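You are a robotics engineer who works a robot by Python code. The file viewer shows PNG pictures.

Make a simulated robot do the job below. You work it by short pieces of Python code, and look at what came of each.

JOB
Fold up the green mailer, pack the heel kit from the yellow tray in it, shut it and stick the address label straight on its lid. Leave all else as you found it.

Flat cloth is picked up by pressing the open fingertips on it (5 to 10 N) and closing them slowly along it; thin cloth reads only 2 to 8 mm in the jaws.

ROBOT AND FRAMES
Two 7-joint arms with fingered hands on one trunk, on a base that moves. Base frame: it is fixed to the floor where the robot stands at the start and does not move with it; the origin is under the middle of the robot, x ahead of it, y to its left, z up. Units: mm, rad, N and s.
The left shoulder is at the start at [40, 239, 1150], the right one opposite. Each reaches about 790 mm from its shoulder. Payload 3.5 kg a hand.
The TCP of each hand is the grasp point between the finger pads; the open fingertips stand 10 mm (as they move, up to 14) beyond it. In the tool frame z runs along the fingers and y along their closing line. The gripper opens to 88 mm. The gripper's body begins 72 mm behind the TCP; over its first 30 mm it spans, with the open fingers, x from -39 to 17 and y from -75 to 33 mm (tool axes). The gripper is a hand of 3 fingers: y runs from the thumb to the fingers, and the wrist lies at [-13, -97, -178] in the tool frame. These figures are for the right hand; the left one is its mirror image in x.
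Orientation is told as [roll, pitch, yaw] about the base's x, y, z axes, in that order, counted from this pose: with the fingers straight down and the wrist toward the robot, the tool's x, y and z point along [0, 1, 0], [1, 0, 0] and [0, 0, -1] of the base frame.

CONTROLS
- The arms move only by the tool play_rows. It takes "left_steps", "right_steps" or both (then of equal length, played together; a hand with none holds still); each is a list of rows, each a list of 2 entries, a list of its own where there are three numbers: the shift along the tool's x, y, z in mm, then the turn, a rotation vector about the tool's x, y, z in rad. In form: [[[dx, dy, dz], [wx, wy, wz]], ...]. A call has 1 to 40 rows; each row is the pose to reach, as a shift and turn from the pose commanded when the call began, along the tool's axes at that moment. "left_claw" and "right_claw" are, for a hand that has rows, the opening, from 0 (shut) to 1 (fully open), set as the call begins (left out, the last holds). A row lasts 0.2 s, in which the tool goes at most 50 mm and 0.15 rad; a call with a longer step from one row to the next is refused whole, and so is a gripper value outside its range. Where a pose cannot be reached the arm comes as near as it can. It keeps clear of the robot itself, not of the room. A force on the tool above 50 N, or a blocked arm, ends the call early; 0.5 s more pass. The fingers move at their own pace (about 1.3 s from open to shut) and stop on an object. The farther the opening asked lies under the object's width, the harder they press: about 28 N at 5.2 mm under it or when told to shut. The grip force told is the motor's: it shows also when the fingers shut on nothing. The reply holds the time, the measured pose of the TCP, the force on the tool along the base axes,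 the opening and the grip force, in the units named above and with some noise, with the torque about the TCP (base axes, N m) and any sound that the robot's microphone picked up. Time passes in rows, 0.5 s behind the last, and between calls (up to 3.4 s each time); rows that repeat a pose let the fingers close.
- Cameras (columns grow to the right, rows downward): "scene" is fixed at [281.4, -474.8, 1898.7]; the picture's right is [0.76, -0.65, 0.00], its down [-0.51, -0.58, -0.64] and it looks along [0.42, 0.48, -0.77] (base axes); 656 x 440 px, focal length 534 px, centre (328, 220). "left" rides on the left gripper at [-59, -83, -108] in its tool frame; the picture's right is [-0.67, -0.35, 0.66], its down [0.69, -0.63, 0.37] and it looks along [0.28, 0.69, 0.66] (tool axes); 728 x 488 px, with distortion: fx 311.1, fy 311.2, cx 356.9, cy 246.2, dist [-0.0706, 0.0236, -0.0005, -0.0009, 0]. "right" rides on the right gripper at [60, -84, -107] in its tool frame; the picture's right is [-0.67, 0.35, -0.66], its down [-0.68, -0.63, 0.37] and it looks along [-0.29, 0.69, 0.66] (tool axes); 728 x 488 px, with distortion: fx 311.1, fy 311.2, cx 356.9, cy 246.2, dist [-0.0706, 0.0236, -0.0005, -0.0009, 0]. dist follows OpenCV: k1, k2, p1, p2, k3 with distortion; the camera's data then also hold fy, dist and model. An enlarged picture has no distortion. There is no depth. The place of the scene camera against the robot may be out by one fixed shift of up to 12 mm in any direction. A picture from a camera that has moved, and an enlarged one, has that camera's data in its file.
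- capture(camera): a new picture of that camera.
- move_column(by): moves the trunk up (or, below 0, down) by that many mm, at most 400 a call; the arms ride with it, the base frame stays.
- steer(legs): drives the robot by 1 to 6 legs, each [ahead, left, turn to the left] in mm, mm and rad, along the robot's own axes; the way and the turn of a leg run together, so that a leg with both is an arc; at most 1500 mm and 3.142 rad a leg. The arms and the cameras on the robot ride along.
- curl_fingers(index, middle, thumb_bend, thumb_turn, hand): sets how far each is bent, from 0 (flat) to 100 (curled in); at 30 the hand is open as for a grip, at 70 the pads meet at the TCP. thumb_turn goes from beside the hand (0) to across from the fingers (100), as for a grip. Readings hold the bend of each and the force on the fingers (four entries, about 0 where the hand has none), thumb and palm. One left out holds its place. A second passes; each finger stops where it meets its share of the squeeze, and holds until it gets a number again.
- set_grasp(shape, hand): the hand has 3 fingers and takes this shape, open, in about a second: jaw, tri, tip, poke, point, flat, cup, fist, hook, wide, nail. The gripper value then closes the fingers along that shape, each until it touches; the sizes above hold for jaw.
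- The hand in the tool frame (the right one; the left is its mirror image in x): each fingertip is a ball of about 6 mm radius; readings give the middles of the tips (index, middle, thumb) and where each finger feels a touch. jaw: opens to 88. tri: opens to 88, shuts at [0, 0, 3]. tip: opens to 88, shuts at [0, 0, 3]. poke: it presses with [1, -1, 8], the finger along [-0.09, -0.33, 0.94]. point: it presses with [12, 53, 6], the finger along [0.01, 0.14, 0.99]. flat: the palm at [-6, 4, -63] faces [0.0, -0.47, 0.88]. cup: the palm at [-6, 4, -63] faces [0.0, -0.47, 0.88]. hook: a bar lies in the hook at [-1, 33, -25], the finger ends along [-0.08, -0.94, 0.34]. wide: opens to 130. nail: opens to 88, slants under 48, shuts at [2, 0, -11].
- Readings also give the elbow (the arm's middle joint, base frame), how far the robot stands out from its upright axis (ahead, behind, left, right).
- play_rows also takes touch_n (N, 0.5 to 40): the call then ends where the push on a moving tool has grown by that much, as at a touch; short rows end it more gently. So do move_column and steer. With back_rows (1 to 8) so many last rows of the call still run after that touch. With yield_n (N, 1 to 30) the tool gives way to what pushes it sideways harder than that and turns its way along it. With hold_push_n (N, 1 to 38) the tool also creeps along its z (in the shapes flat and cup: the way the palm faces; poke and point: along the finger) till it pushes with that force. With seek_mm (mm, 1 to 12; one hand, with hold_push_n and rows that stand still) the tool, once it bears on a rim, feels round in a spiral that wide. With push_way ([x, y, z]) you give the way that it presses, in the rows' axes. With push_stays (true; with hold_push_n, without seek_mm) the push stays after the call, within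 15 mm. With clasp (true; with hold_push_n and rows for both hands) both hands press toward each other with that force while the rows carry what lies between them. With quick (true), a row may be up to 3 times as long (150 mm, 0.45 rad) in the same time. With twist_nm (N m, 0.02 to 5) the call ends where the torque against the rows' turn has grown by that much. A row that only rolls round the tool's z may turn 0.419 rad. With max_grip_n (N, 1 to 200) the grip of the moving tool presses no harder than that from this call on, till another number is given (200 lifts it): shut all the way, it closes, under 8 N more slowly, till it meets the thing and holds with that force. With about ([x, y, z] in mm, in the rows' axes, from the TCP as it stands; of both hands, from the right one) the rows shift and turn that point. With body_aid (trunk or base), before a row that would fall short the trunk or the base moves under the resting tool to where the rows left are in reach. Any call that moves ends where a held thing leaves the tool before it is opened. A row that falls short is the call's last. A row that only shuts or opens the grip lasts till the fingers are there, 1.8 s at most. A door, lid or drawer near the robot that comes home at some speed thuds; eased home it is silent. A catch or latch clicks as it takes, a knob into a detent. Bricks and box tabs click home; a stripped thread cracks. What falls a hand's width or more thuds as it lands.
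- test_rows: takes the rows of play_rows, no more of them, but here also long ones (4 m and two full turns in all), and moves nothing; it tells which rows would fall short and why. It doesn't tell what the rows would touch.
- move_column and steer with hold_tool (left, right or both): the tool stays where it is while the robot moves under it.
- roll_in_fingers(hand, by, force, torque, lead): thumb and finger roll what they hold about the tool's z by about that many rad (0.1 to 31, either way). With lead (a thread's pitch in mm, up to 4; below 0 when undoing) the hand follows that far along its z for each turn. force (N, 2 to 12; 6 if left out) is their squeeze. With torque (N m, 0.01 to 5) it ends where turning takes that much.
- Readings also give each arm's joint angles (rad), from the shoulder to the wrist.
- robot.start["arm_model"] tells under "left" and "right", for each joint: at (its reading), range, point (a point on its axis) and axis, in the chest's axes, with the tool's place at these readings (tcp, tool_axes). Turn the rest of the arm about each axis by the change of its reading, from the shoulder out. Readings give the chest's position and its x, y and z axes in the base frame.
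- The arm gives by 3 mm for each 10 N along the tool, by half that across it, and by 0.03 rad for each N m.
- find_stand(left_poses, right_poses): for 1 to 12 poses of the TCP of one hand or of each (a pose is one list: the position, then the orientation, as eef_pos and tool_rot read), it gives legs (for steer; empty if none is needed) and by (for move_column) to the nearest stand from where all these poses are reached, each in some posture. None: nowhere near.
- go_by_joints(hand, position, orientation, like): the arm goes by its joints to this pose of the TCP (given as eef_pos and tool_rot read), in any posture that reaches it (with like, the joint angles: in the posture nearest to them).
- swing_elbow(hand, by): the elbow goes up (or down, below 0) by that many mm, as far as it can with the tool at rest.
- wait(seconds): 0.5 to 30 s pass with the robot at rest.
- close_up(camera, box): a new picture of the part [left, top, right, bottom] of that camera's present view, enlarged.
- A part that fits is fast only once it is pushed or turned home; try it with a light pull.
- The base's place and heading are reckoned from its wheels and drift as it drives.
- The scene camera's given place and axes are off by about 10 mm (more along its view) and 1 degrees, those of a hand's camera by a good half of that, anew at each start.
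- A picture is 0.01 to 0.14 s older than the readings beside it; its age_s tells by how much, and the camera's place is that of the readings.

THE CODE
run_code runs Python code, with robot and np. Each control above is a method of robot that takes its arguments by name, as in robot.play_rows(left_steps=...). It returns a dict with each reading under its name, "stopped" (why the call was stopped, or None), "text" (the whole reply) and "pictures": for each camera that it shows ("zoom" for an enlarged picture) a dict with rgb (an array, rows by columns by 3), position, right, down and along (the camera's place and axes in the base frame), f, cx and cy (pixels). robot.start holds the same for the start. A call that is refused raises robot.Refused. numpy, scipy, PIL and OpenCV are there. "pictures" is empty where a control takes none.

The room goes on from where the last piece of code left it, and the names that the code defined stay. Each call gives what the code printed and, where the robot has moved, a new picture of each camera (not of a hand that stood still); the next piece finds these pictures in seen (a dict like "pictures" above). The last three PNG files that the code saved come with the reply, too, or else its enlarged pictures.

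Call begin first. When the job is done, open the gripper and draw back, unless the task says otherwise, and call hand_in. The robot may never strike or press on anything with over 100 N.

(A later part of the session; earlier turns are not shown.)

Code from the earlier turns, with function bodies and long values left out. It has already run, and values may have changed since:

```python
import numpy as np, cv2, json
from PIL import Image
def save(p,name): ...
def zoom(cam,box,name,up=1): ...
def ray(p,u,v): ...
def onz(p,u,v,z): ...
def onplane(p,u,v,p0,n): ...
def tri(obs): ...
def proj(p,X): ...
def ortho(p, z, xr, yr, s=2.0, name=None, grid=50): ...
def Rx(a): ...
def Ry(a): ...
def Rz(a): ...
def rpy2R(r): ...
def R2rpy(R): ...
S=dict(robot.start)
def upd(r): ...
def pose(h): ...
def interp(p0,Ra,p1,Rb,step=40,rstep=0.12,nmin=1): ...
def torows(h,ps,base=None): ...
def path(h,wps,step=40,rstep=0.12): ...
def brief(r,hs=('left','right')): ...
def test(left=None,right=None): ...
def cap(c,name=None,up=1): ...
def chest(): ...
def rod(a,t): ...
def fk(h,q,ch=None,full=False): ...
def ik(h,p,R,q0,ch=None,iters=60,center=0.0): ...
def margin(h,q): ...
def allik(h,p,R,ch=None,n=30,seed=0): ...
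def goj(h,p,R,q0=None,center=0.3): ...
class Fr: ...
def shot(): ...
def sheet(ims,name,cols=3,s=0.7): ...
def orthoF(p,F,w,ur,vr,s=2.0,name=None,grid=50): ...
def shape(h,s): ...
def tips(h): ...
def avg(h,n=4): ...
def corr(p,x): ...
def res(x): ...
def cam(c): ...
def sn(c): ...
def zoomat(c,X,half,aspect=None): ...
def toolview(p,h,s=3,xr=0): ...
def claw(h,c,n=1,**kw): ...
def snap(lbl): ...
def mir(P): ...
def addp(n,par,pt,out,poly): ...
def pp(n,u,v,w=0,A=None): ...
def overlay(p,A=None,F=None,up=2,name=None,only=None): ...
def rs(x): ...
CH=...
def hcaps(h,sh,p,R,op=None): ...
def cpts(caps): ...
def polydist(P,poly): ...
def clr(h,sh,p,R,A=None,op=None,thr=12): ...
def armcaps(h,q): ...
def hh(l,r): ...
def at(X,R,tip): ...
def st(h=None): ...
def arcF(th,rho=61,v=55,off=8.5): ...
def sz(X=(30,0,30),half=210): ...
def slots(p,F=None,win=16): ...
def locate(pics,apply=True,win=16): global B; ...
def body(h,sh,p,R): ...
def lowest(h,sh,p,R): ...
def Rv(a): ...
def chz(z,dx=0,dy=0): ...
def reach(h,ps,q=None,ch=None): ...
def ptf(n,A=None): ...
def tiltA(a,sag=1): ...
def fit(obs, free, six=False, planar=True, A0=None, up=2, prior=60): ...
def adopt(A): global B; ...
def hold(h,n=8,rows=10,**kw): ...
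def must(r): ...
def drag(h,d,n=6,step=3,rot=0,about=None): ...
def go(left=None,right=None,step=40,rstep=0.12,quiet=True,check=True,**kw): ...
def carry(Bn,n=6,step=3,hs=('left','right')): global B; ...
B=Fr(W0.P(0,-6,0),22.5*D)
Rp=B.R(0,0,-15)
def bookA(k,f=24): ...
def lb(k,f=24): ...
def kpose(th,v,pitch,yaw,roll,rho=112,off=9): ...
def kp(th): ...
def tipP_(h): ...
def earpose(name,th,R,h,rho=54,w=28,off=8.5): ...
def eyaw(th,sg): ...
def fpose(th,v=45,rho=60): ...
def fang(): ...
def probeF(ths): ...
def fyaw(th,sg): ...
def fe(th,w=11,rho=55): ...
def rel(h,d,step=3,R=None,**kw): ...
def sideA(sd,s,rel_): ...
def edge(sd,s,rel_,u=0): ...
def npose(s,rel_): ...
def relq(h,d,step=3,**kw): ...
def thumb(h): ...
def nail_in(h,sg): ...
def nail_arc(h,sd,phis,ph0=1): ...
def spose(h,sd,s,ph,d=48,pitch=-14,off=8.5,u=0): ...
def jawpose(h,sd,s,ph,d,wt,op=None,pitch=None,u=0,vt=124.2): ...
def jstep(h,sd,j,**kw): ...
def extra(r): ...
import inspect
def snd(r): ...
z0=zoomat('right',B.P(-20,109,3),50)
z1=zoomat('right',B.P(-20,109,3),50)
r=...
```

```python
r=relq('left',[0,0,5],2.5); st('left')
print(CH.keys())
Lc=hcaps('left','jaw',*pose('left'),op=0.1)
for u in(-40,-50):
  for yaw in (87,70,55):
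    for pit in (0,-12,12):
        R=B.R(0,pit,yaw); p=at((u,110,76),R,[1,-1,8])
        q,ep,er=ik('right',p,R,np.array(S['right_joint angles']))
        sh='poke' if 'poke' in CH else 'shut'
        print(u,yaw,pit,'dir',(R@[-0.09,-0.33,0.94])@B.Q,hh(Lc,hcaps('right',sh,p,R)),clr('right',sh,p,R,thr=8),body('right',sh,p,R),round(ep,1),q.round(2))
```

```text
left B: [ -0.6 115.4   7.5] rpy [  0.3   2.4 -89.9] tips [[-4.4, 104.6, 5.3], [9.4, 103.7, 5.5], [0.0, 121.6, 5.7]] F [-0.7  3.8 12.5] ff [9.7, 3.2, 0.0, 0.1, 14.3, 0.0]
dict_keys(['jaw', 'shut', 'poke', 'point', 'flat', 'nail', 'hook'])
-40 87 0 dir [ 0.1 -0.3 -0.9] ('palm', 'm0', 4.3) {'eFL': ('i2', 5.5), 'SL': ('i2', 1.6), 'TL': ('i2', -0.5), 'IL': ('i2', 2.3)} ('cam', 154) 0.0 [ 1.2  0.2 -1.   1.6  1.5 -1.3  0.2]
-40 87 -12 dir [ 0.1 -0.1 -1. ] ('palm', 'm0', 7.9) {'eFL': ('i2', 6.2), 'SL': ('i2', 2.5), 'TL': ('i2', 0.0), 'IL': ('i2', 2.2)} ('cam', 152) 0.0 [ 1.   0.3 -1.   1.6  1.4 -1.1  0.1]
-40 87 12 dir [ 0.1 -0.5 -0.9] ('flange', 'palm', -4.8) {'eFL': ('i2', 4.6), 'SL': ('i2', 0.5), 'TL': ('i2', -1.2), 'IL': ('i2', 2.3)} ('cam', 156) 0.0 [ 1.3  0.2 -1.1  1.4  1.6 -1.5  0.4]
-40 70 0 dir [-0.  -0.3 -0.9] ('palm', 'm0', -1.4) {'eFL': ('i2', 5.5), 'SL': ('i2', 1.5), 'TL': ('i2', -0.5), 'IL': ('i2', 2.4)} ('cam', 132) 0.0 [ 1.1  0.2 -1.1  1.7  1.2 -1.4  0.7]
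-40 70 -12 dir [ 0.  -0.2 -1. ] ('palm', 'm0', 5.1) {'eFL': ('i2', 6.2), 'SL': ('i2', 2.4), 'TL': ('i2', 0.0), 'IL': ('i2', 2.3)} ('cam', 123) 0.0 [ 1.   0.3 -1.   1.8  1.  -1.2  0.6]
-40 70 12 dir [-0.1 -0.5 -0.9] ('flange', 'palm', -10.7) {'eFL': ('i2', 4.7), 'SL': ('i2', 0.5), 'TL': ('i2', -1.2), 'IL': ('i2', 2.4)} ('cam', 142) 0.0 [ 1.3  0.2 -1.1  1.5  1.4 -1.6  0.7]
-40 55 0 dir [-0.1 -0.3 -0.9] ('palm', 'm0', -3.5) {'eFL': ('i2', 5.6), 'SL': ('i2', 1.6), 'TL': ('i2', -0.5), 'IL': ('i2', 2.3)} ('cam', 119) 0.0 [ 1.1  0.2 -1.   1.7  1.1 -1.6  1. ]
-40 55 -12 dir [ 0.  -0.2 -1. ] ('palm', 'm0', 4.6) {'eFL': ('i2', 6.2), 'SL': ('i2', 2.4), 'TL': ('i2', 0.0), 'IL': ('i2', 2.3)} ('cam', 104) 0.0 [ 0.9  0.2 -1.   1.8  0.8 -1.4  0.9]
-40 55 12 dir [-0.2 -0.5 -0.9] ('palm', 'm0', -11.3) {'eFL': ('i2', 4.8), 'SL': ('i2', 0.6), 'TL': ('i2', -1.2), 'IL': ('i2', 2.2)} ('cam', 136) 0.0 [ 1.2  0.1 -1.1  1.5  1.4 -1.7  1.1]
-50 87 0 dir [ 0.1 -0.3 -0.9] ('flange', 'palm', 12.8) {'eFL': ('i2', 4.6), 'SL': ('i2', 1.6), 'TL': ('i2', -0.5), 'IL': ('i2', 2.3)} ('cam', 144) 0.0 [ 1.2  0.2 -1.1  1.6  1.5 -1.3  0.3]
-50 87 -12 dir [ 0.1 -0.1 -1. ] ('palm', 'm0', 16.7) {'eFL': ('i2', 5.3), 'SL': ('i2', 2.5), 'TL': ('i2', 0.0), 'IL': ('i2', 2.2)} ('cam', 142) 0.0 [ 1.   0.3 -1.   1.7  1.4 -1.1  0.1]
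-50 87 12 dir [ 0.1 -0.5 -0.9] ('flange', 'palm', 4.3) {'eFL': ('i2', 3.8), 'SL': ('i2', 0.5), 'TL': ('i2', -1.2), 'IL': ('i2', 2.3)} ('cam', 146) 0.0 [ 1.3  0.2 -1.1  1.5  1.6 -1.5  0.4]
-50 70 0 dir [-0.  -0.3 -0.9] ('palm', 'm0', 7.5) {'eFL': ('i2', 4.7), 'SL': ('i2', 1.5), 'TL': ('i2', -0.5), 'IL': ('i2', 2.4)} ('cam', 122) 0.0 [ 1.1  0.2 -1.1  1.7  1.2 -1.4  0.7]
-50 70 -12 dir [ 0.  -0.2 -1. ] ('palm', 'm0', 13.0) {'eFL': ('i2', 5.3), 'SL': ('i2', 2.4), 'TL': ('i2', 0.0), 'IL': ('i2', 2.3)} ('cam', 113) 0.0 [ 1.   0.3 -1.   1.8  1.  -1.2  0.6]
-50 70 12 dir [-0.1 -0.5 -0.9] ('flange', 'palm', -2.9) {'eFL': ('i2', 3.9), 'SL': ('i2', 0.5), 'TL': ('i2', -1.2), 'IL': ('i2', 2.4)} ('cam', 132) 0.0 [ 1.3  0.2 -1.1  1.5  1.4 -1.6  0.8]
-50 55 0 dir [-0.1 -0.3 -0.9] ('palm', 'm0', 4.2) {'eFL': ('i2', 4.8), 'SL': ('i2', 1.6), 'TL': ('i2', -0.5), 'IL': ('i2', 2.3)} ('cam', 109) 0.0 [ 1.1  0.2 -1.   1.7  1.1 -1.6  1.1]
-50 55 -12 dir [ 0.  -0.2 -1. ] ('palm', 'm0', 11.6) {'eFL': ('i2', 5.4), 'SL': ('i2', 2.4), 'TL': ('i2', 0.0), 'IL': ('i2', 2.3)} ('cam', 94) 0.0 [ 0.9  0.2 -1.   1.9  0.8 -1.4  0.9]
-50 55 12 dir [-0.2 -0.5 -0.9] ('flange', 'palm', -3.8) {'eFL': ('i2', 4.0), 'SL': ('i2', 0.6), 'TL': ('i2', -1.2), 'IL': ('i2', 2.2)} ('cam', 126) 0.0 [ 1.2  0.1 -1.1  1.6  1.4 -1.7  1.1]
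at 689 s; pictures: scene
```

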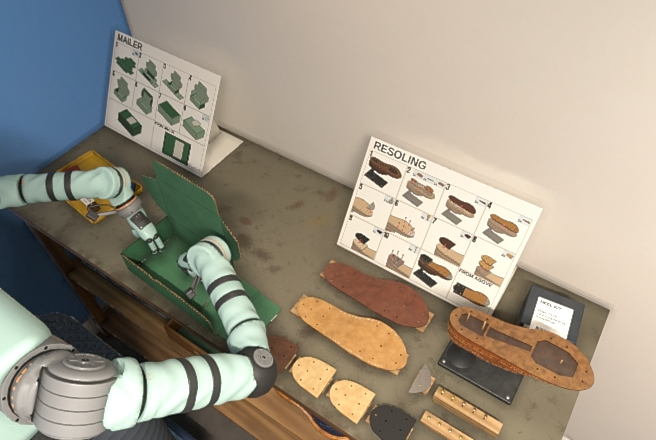

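```python
relq('left',[0,0,2],2)
relq('right',[0,0,8],4); relq('right',[0,0,90],20)
shape('right','poke')
Rp=B.R(0,-15,87)
tipK_=np.mean([np.array(S['right_fingertips'][0])],0); print(tipK_)
go(right=[(at((-50,40,105),Rp,tipK_),Rp),(at((-50,110,96),Rp,tipK_),Rp)],step=15)
st()
overlay(cam('right'),name='a.png'); overlay(cam('left'),name='b.png')
```

```text
stopped in row 2 (right hand): the held thing left the tool; the commanded pose is now the measured one 63.9]
chest axes: [[0.958, 0.2575, -0.126], [-0.2596, 0.9657, -0.0005], [0.1215, 0.0331, 0.992]]
stopped in row 2 (right hand): the held thing left the tool; the commanded pose is now the measured one
Traceback (most recent call last):
  File "code95", line 3, in <module>
    relq('right',[0,0,8],4); relq('right',[0,0,90],20)
    ~~~~^^^^^^^^^^^^^^^^^^^
  File "code76", line 5, in relq
    if r['stopped'] or 'short' in r['text']: print(r['stopped'],r['text'][-200:]); raise RuntimeError('stopped')
                                                                                   ^^^^^^^^^^^^^^^^^^^^^^^^^^^^^
RuntimeError: stopped
at 691 s; pictures: scene, right
```

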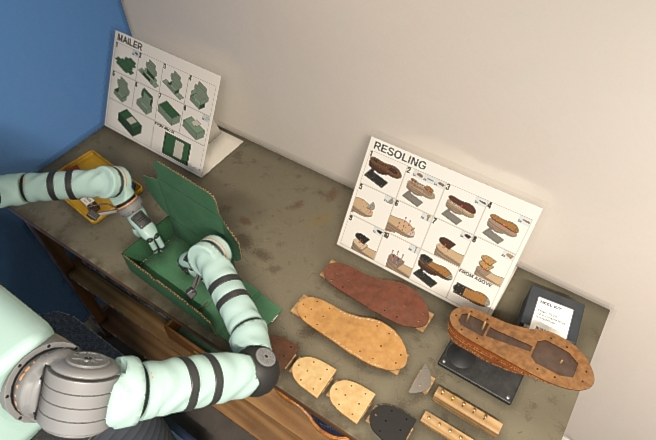

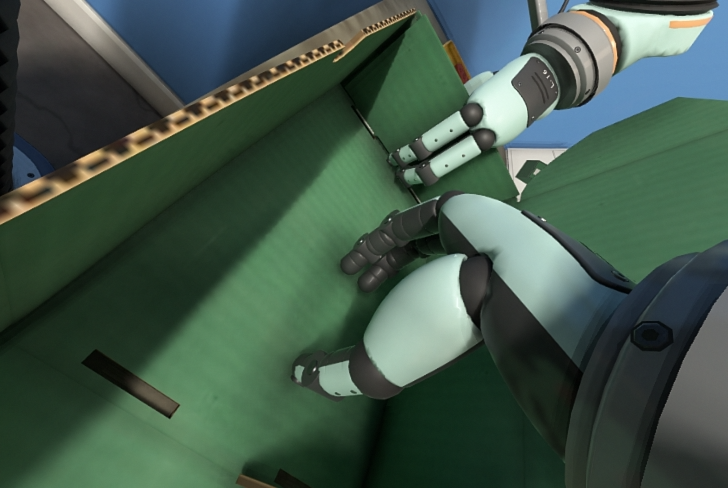

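```python
relq('right',[0,0,90],20)
shape('right','poke')
Rp=B.R(0,-15,87)
tipK_=np.array(S['right_fingertips'][0]); print(tipK_)
go(right=[(at((-50,40,105),Rp,tipK_),Rp),(at((-50,110,96),Rp,tipK_),Rp)],step=15)
st()
overlay(cam('right'),name='a.png'); overlay(cam('left'),name='b.png')
```

```text
right poke [[3.0, -3.8, 2.4], [-7.8, -1.7, -37.6], [11.7, 2.8, -31.0]] [72.0, 91.0, 100.0, 87.0]
[ 3.  -3.8  2.4]
left B: [  0.8 113.4   8.8] rpy [  0.2   2.6 -89.8] tips [[-3.9, 101.8, 5.9], [10.3, 100.9, 6.5], [0.6, 118.8, 6.1]] F [0.  0.  2.2] ff [8.4, 3.6, 0.0, 0.0, 11.2, 0.0]
right B: [-47.7 113.6 100.5] rpy [  0.1 -14.8  87. ] tips [[-49.7, 113.8, 98.7], [-40.6, 100.2, 138.6], [-53.2, 103.4, 133.9]] F [-0.1 -0.5 -0.4] ff [0.1, 0.0, 0.1, 0.0, 0.0, 0.0]
at 698 s; pictures: scene, right, a.png, b.png
```

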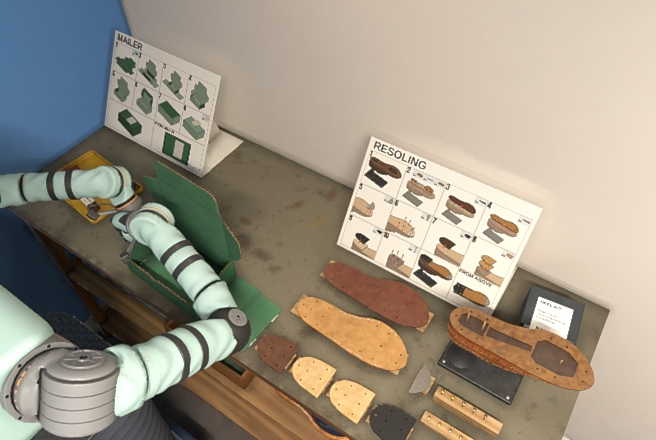

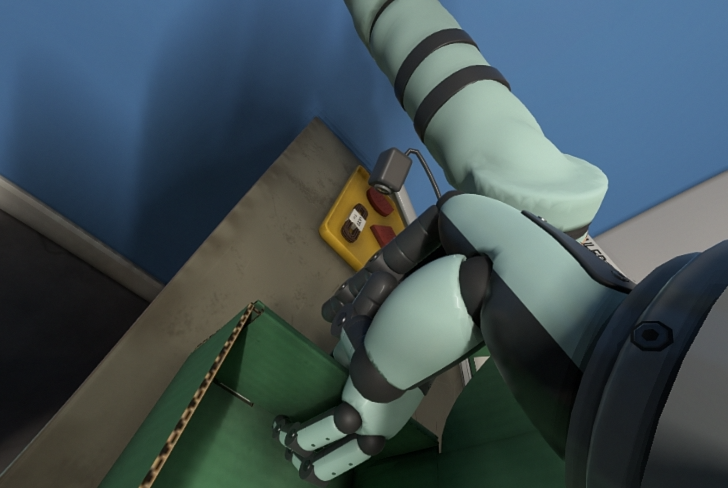

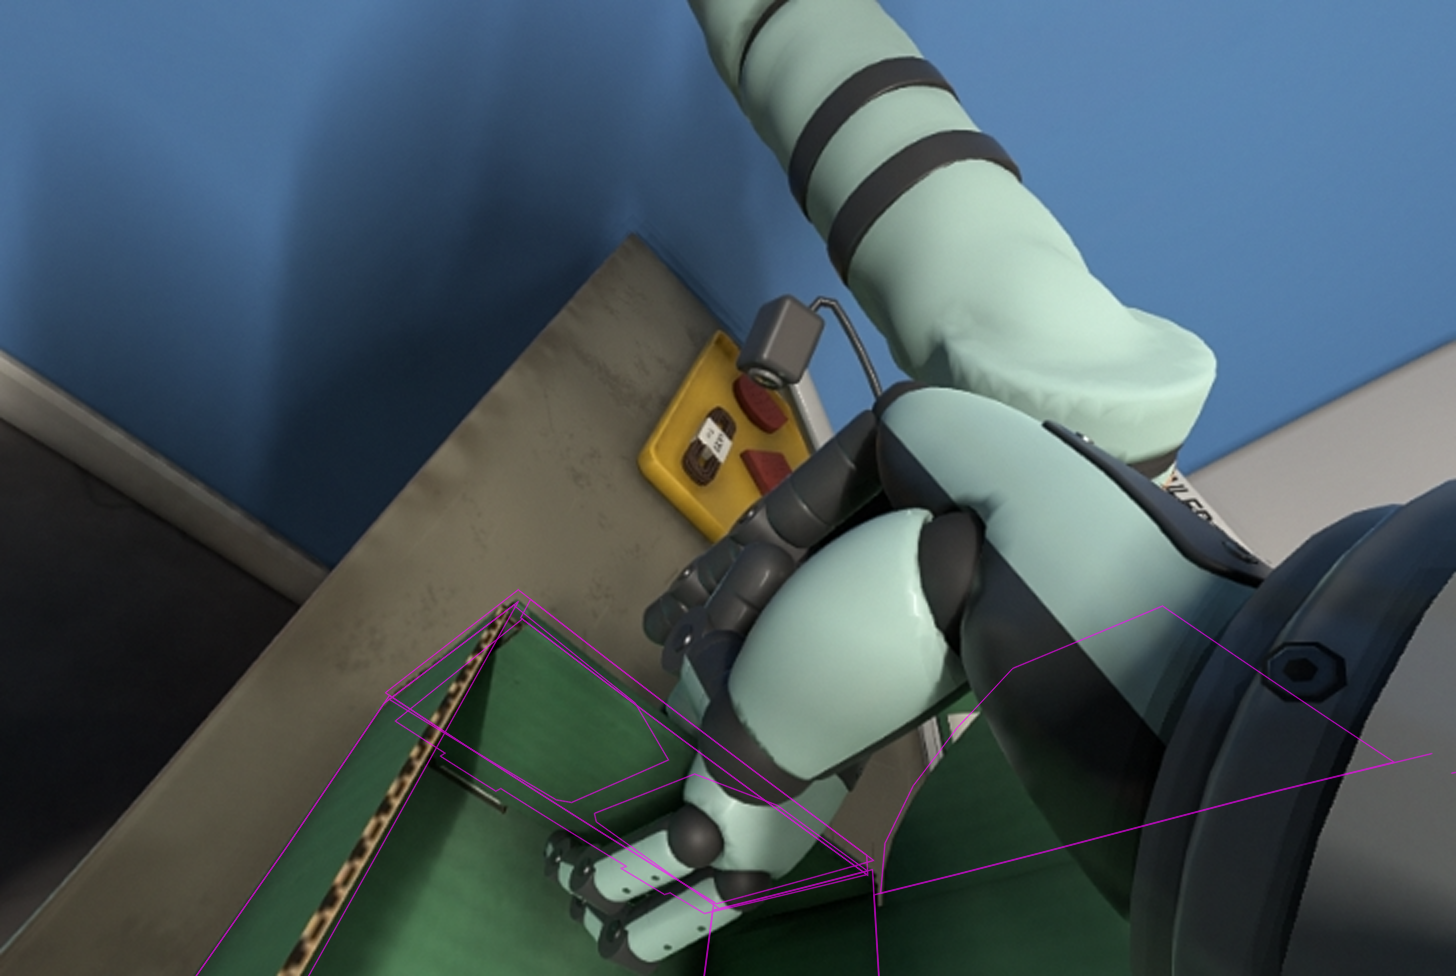

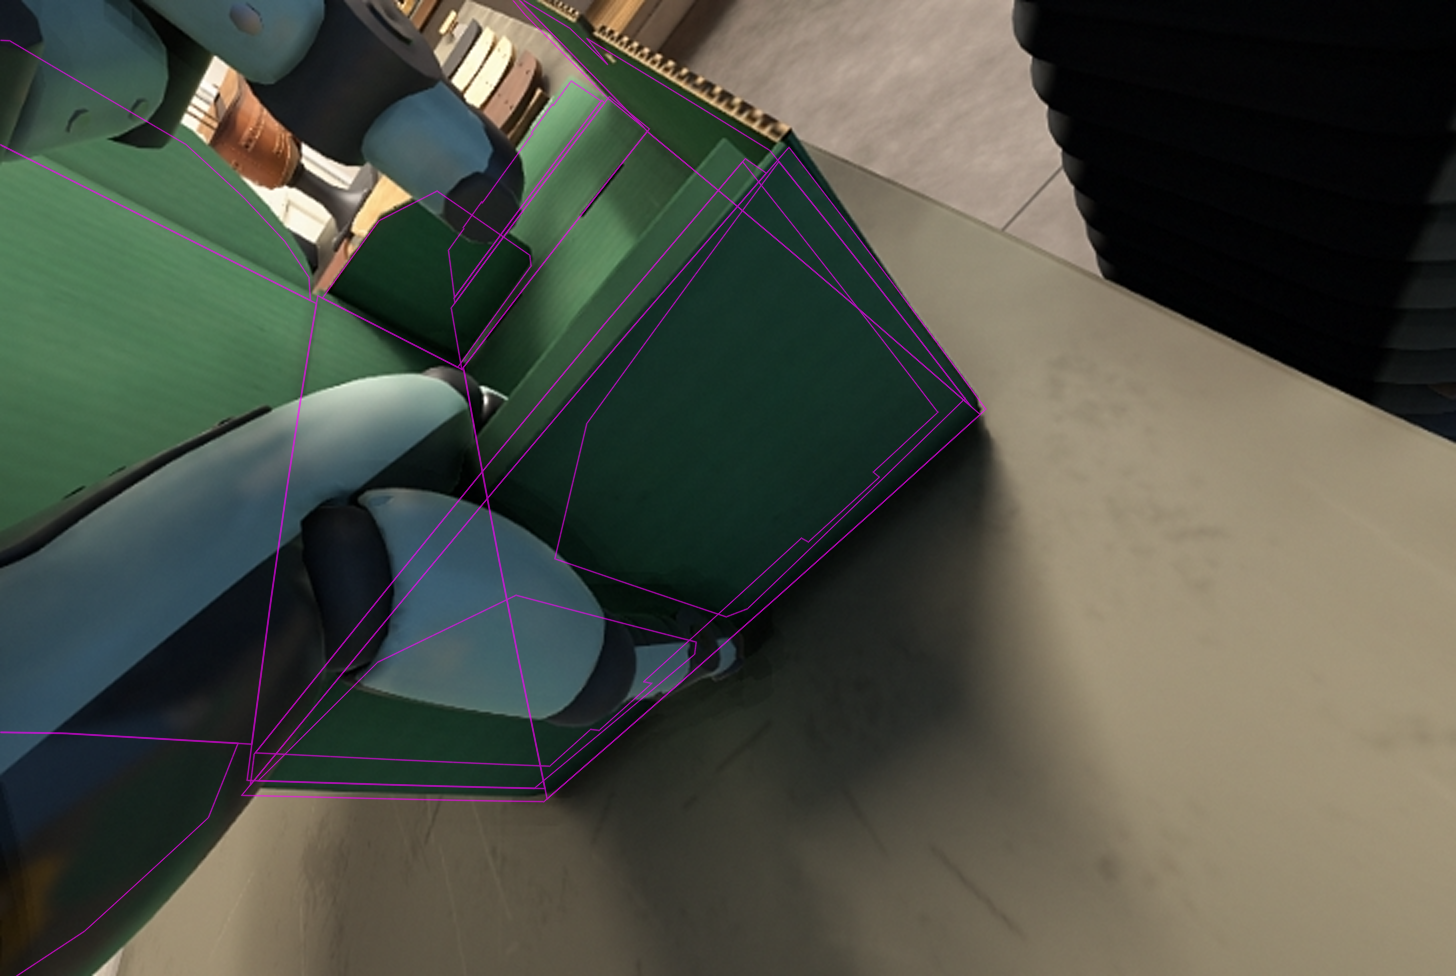

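```python
pl=cam('left'); pr=cam('right')
print('tip proj',proj(pl,tips('right')[0])*2)
for px in [(725,138),(765,170),(500,410),(500,470)]:
    print(px,B.inv(onplane(pl,np.array(px)/2,B.P(-71 if px[0]>700 else -20,0,0),B.Q[:,0])) if True else None)
relq('right',[0,-4.5,-10],5)
r=rel('right',[0,0,-16],1.5,touch_n=4); print(snd(r))
overlay(cam('left'),name='b.png')
```

```text
tip proj [[480.1 167.8]]
Traceback (most recent call last):
  File "code97", line 5, in <module>
    print(px,B.inv(onplane(pl,np.array(px)/2,B.P(-71 if px[0]>700 else -20,0,0),B.Q[:,0])) if True else None)
                   ~~~~~~~^^^^^^^^^^^^^^^^^^^^^^^^^^^^^^^^^^^^^^^^^^^^^^^^^^^^^^^^^^^^^^^
TypeError: onplane() missing 1 required positional argument: 'n'
at 698 s; pictures: none, as the robot has not moved
```

```python
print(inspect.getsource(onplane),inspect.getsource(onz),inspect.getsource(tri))
for px in [(725,138),(765,170)]:
    print(px,B.inv(onplane(pl,px[0]/2,px[1]/2,B.P(-71,0,0),B.Q[:,0])))
relq('right',[0,-4.5,-10],5)
r=rel('right',[0,0,-16],1.5,touch_n=4); print(snd(r))
overlay(cam('left'),name='b.png')
```

```text
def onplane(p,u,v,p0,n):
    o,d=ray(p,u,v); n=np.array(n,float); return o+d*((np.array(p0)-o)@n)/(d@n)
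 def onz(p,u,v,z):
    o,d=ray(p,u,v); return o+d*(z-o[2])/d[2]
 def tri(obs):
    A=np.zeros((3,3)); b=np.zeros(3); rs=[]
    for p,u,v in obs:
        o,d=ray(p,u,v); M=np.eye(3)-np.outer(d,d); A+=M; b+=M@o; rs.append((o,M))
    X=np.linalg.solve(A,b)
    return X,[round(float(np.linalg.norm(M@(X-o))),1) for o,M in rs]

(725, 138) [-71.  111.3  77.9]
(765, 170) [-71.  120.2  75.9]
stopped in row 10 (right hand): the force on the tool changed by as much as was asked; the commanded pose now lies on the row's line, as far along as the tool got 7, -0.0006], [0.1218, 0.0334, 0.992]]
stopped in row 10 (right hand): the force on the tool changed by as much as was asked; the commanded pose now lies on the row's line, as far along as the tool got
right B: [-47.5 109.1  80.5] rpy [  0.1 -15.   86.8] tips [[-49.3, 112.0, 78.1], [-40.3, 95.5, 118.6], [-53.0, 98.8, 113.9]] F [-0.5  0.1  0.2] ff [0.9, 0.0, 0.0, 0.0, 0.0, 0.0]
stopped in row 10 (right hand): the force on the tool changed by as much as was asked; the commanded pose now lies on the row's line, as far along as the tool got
at 701 s; pictures: scene, right, b.png
```

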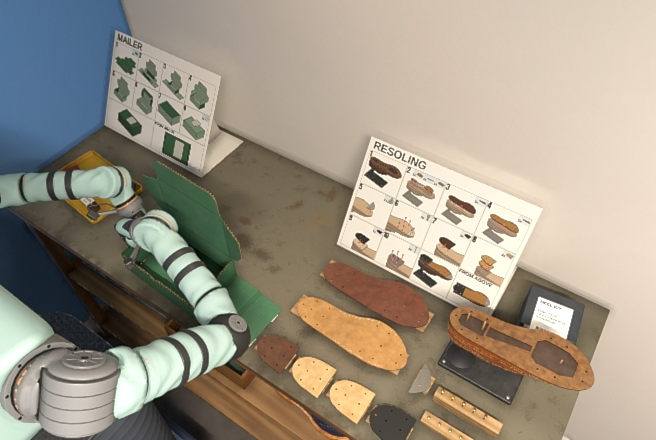

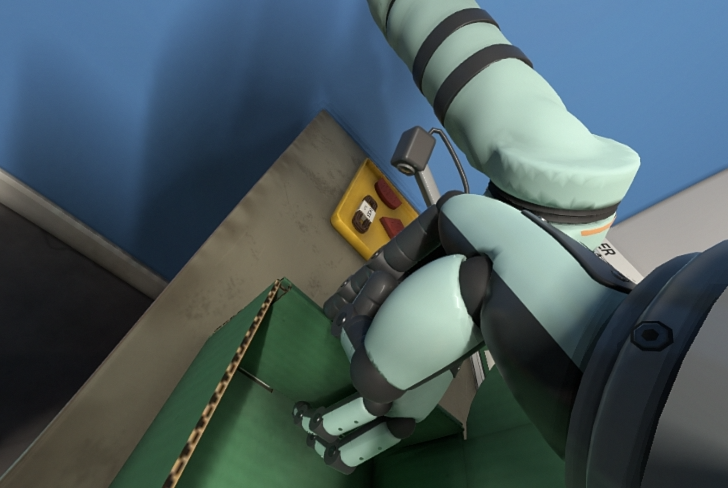

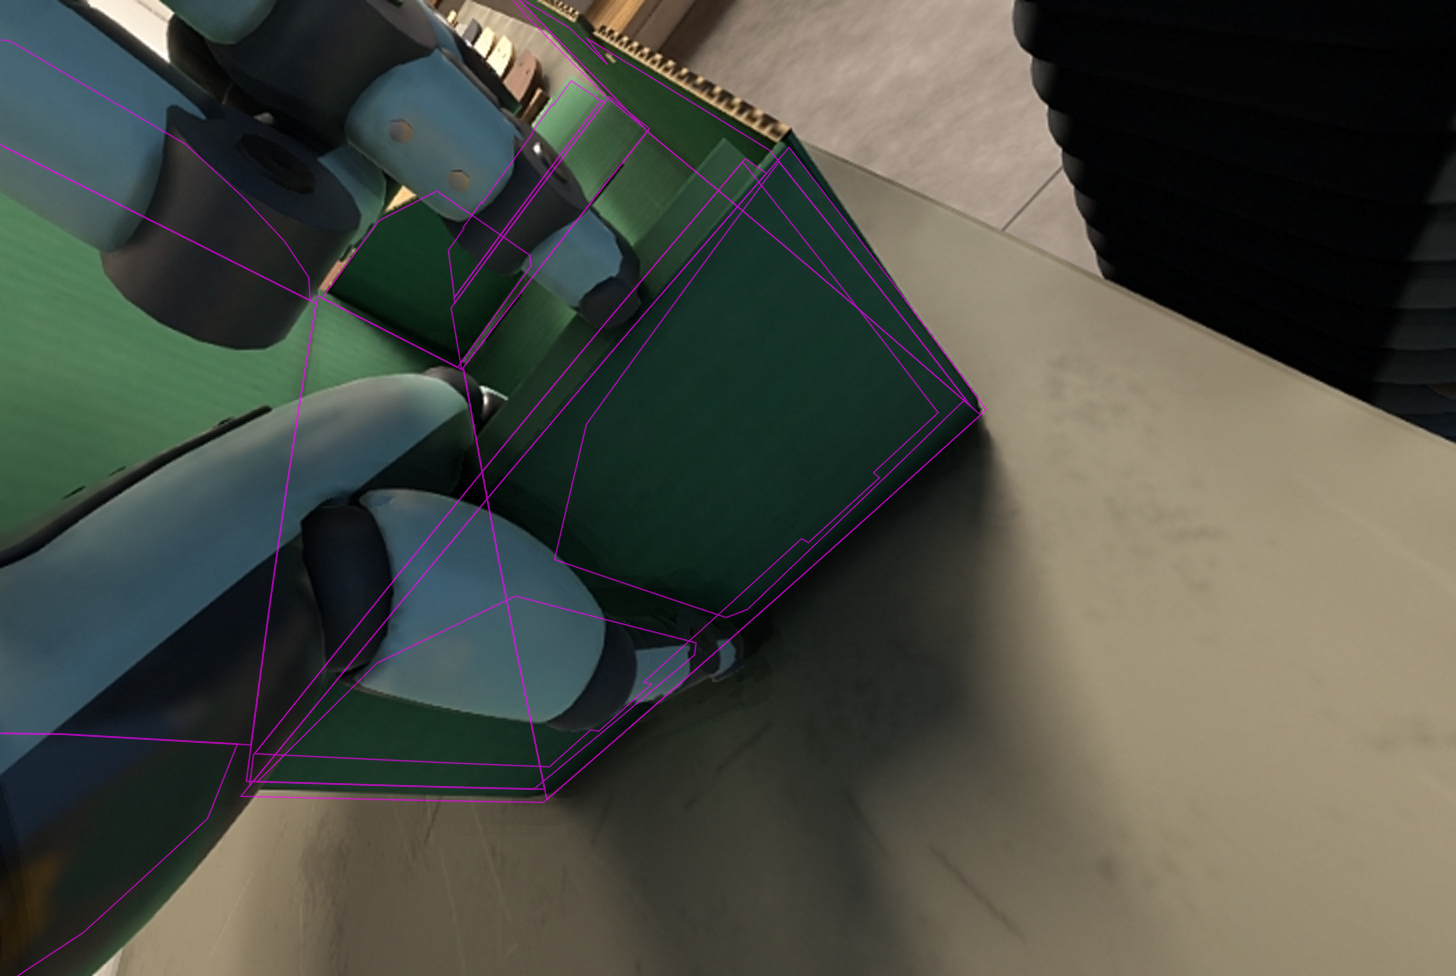

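```python
relq('right',[0,0,4],4); relq('right',[0,-2.5,0],4); st('right')
for i in range(12):
    r=relq('right',[0,0,-1.5],1.5)
    f=np.array(S['right_force'])@B.Q
    print(B.inv(tips('right')[0]),f,S['right_finger forces'],np.array(S['left_force'])@B.Q,S['left_opening'],snd(r))
    if f[2]>20 or snd(r) or B.inv(tips('right')[0])[2]<70: break
Image.fromarray(zoomat('right',B.P(-35,107,3),40)['rgb']).save('a.png')
overlay(cam('left'),name='b.png')
```

```text
right B: [-46.5 106.2  83.7] rpy [  0.  -15.   86.8] tips [[-48.9, 108.2, 80.9], [-39.5, 92.6, 121.8], [-52.1, 95.9, 117.1]] F [-1.2 -0.1  0. ] ff [0.0, 0.0, 0.0, 0.1, 0.0, 0.0]
[-48.6 107.6  79.6] [0.3 0.  0.4] [0.1, 0.0, 0.1, 0.0, 0.0, 0.0] [-0.8 -0.6 -0.3] 9.0 
[-49.9 107.6  79.2] [-0.1 -0.7  2.4] [2.1, 0.1, 0.0, 0.0, 0.0, 0.1] [-0.6 -0.5  0. ] 9.0 
[-48.9 106.8  79.1] [-0.3  0.2  3.7] [3.6, 0.0, 0.0, 0.0, 0.1, 0.0] [-0.3 -0.  -0.8] 9.0 
[-49.7 106.6  80.2] [ 0.5 -0.9  8.7] [8.5, 0.0, 0.1, 0.2, 0.0, 0.1] [ 0.9  0.7 -0.3] 9.0 
[-48.4 106.2  79.6] [ 1.6 -0.4 11.5] [11.4, 0.1, 0.1, 0.0, 0.0, 0.0] [ 0.8  0.4 -0.2] 9.0 
[-48.8 106.3  79.1] [ 1.6 -1.2 14.6] [15.1, 0.0, 0.0, 0.1, 0.0, 0.1] [ 1.8  1.  -0.2] 9.0 
[-48.7 107.2  80.6] [ 1.1 -1.  18.7] [18.9, 0.0, 0.0, 0.1, 0.1, 0.0] [2.1 1.  0.6] 9.0 
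[-49.1 107.3  79.5] [ 0.9 -0.5 19.2] [20.9, 0.0, 0.0, 0.1, 0.1, 0.0] [1.6 1.1 0.5] 9.0 
[-49.4 107.5  78.8] [ 1.6 -1.2 21.7] [23.2, 0.0, 0.0, 0.0, 0.0, 0.0] [1.1 1.9 0.2] 9.0
at 707 s; pictures: scene, right, a.png, b.png
```

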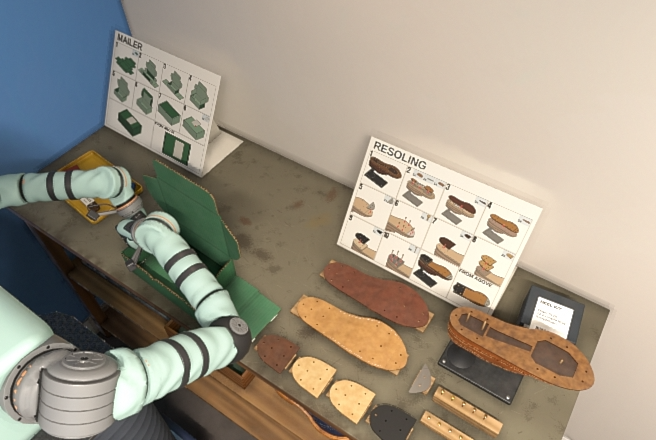

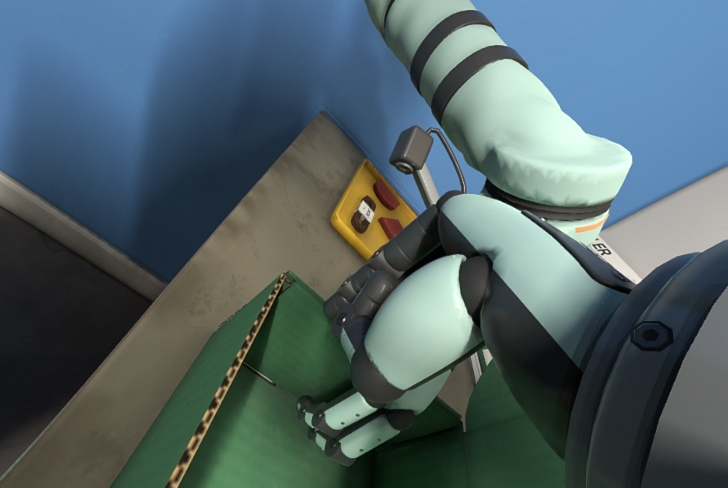

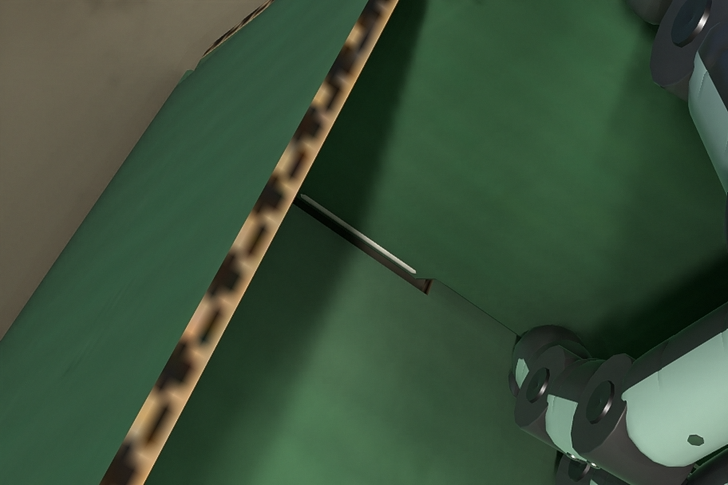

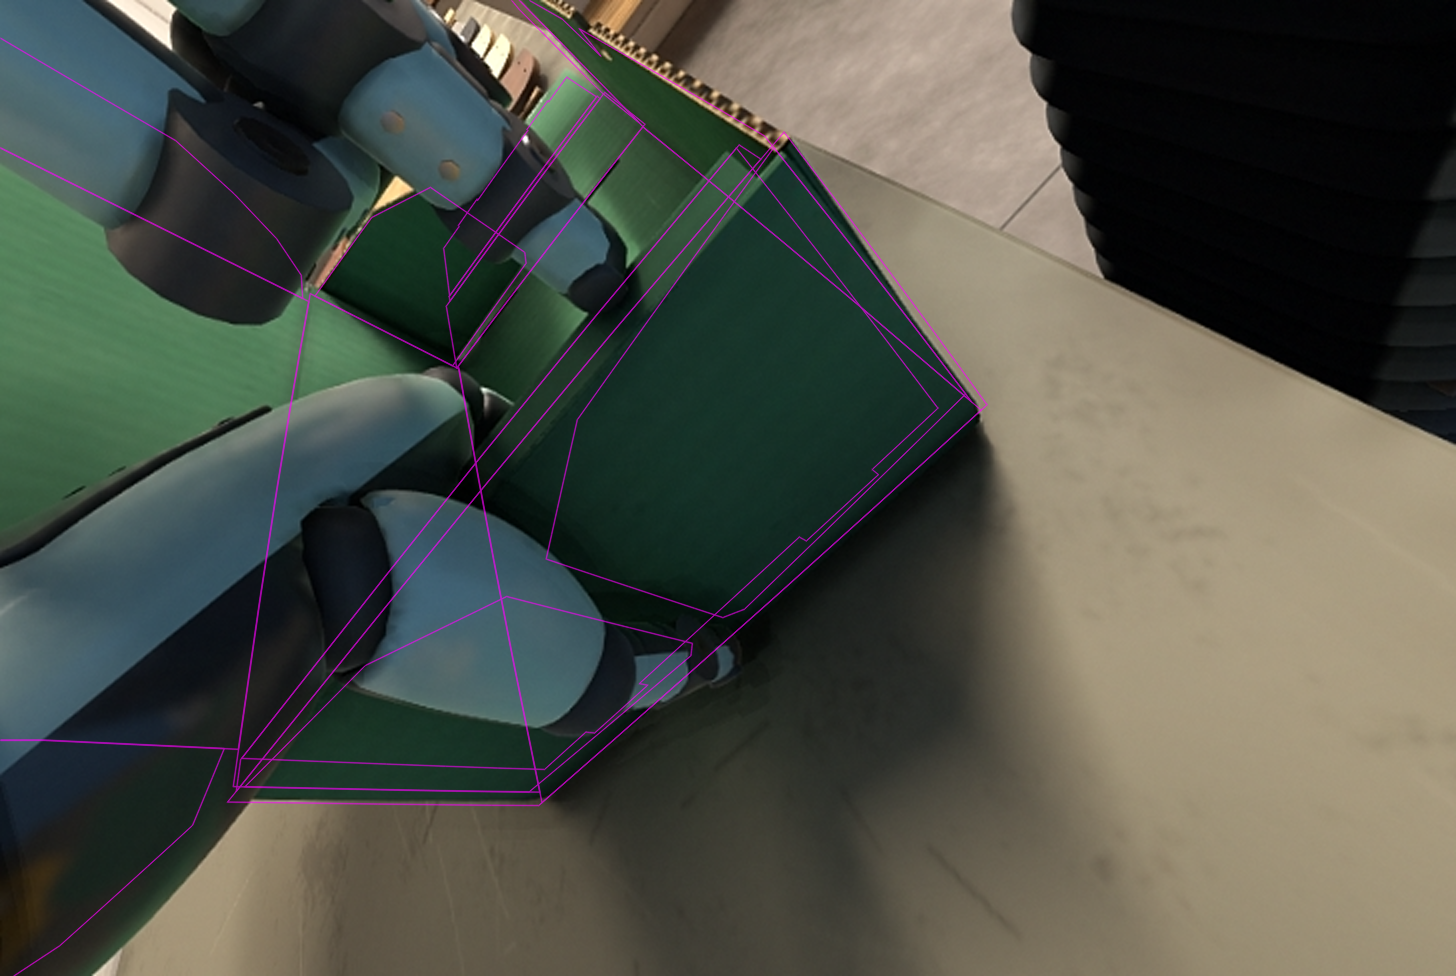

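```python
z=zoomat('right',B.P(-30,107,0),16); Image.fromarray(cv2.resize(z['rgb'],None,fx=2,fy=2,interpolation=cv2.INTER_CUBIC)).save('a.png')
print(B.inv(z['position']),z['f'])
z2=zoomat('right',B.P(-39,107,0),30)
orthoF(z2,B,0,(-60,-20),(95,125),s=20,name='b.png',grid=5)
```

```text
[-108.6   -0.3  172. ] 3081.3
at 707 s; pictures: a.png, b.png
```

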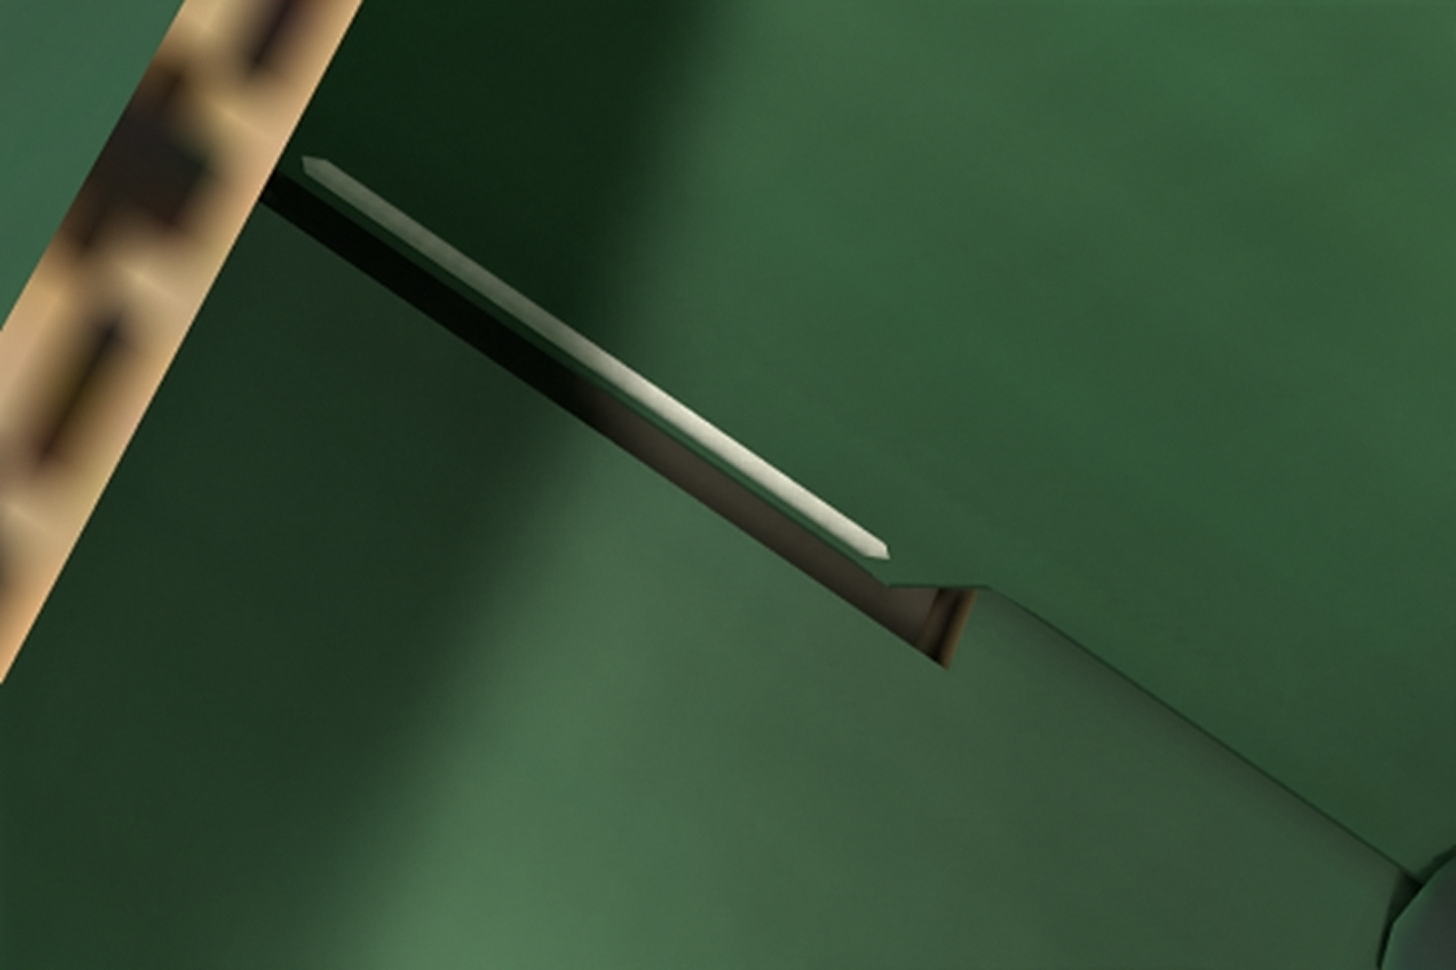

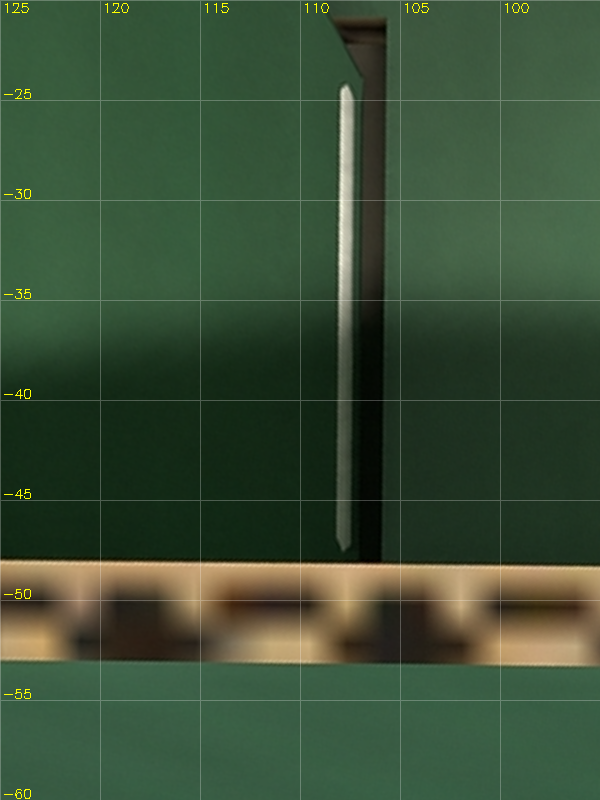

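```python
z0=zoomat('right',B.P(-30,107,0),22)
r=claw('left',0.2,n=4); print(snd(r)); st()
z1=zoomat('right',B.P(-30,107,0),22)
Image.fromarray(np.vstack([z0['rgb'],z1['rgb']])).save('a.png')
print(list(r.keys()))
```

```text
heard: click, click
left B: [  0.7 113.9  10. ] rpy [  0.2   2.6 -89.8] tips [[-4.0, 99.7, 6.3], [9.7, 99.6, 6.5], [1.9, 129.3, 8.0]] F [ 0.7 -0.5  1.4] ff [1.2, 0.0, 0.0, 0.1, 0.1, 0.1]
right B: [-47.3 108.   80.6] rpy [  0.  -15.4  86.9] tips [[-48.7, 106.9, 78.0], [-40.3, 94.1, 118.6], [-52.9, 97.1, 113.7]] F [ 3.5  3.1 20.5] ff [20.8, 0.0, 0.0, 0.0, 0.0, 0.1]
['stopped', 'text', 'clock', 'left_eef_pos', 'left_tool_rot', 'left_force', 'left_mean force', 'left_ft_torque', 'left_opening', 'left_grip_force', 'left_shape', 'left_bend', 'left_finger forces', 'left_fingertips', 'left_touch', 'left_joint angles', 'left_elbow', 'right_eef_pos', 'right_tool_rot', 'right_force', 'right_mean force', 'right_ft_torque', 'right_opening', 'right_grip_force', 'right_shape', 'right_bend', 'right_finger forces', 'right_fingertips', 'right_touch', 'right_joint angles', 'right_elbow', "left joints allow a turn about the tool's z of", 'trunk travel left (down, up)', 'robot x, y, heading', 'stands out', 'chest position', 'chest axes', 'heard', 'pictures']
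at 709 s; pictures: scene, left, a.png
```

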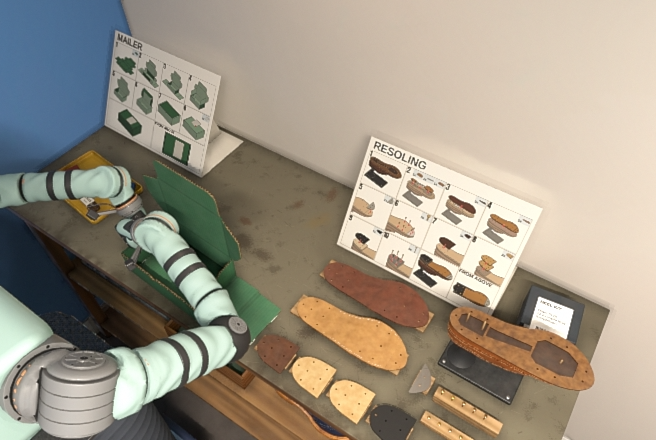

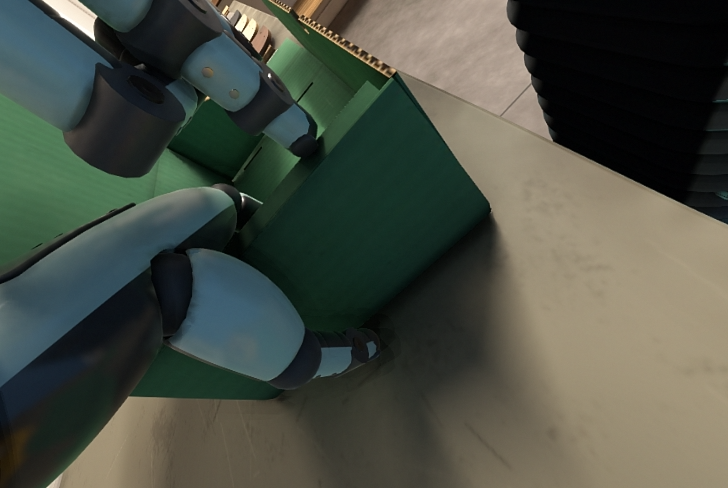

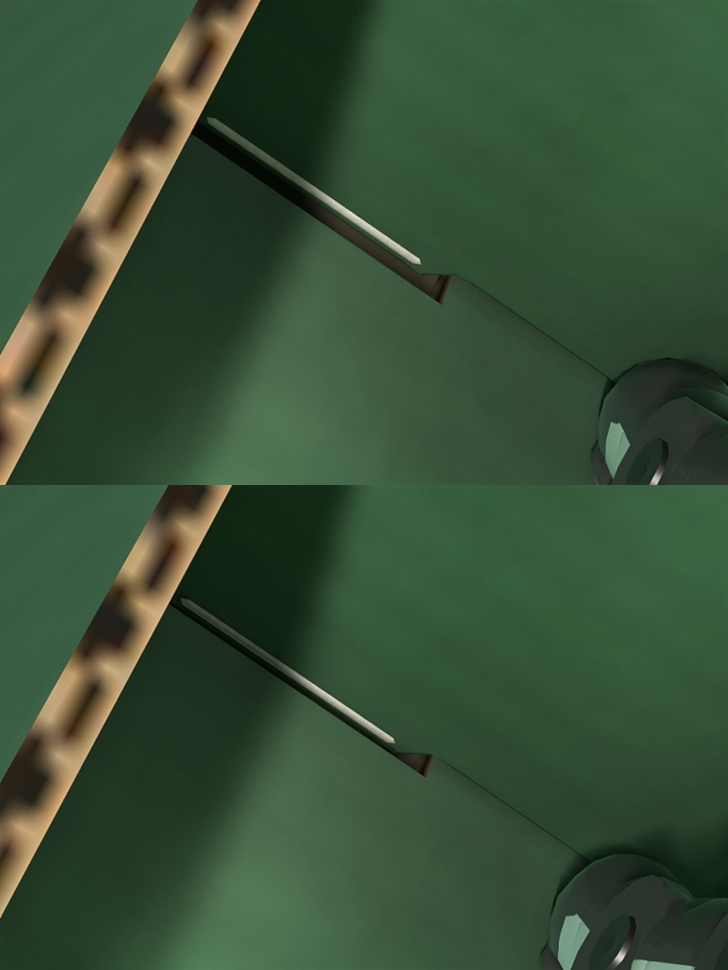

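```python
def relf(h,d,step=3,**kw):
    # like relq, but goes on after the harmless 'held thing left' stop
    p0=pose(h)[0]; goal=p0+B.Q@np.array(d,float)
    for k in range(3):
        p,Rr=pose(h); dd=goal-p; n=max(1,int(np.ceil(np.linalg.norm(dd)/step)))
        r=upd(robot.play_rows(**{h+'_steps':[[(Rr.T@dd*i/n).tolist(),[0,0,0]] for i in range(1,n+1)]},**kw))
        if r.get('heard'): print('heard',r['heard'])
        if r['stopped'] and 'held thing left' in r['stopped']: continue
        if r['stopped'] or 'short' in r['text']: print(r['stopped'],r['text'][-200:]); raise RuntimeError('stopped')
        break
    return r
relf('right',[0,0,25],3)
r=claw('left',0.45,n=3); print(snd(r)); st('left')
relf('left',[0,0,12],4)
r=upd(robot.wait(seconds=1)); print(snd(r))
Image.fromarray(zoomat('right',B.P(-10,107,20),70)['rgb']).save('a.png')
```

```text
left B: [  1.  113.9   9.6] rpy [  0.3   2.5 -89.8] tips [[-3.7, 84.2, 4.5], [10.6, 86.5, 4.8], [1.1, 141.7, 7.3]] F [-0.5 -1.4  3. ] ff [3.6, 0.1, 0.0, 0.0, 0.0, 0.0]
at 715 s; pictures: scene, right, left, a.png
```

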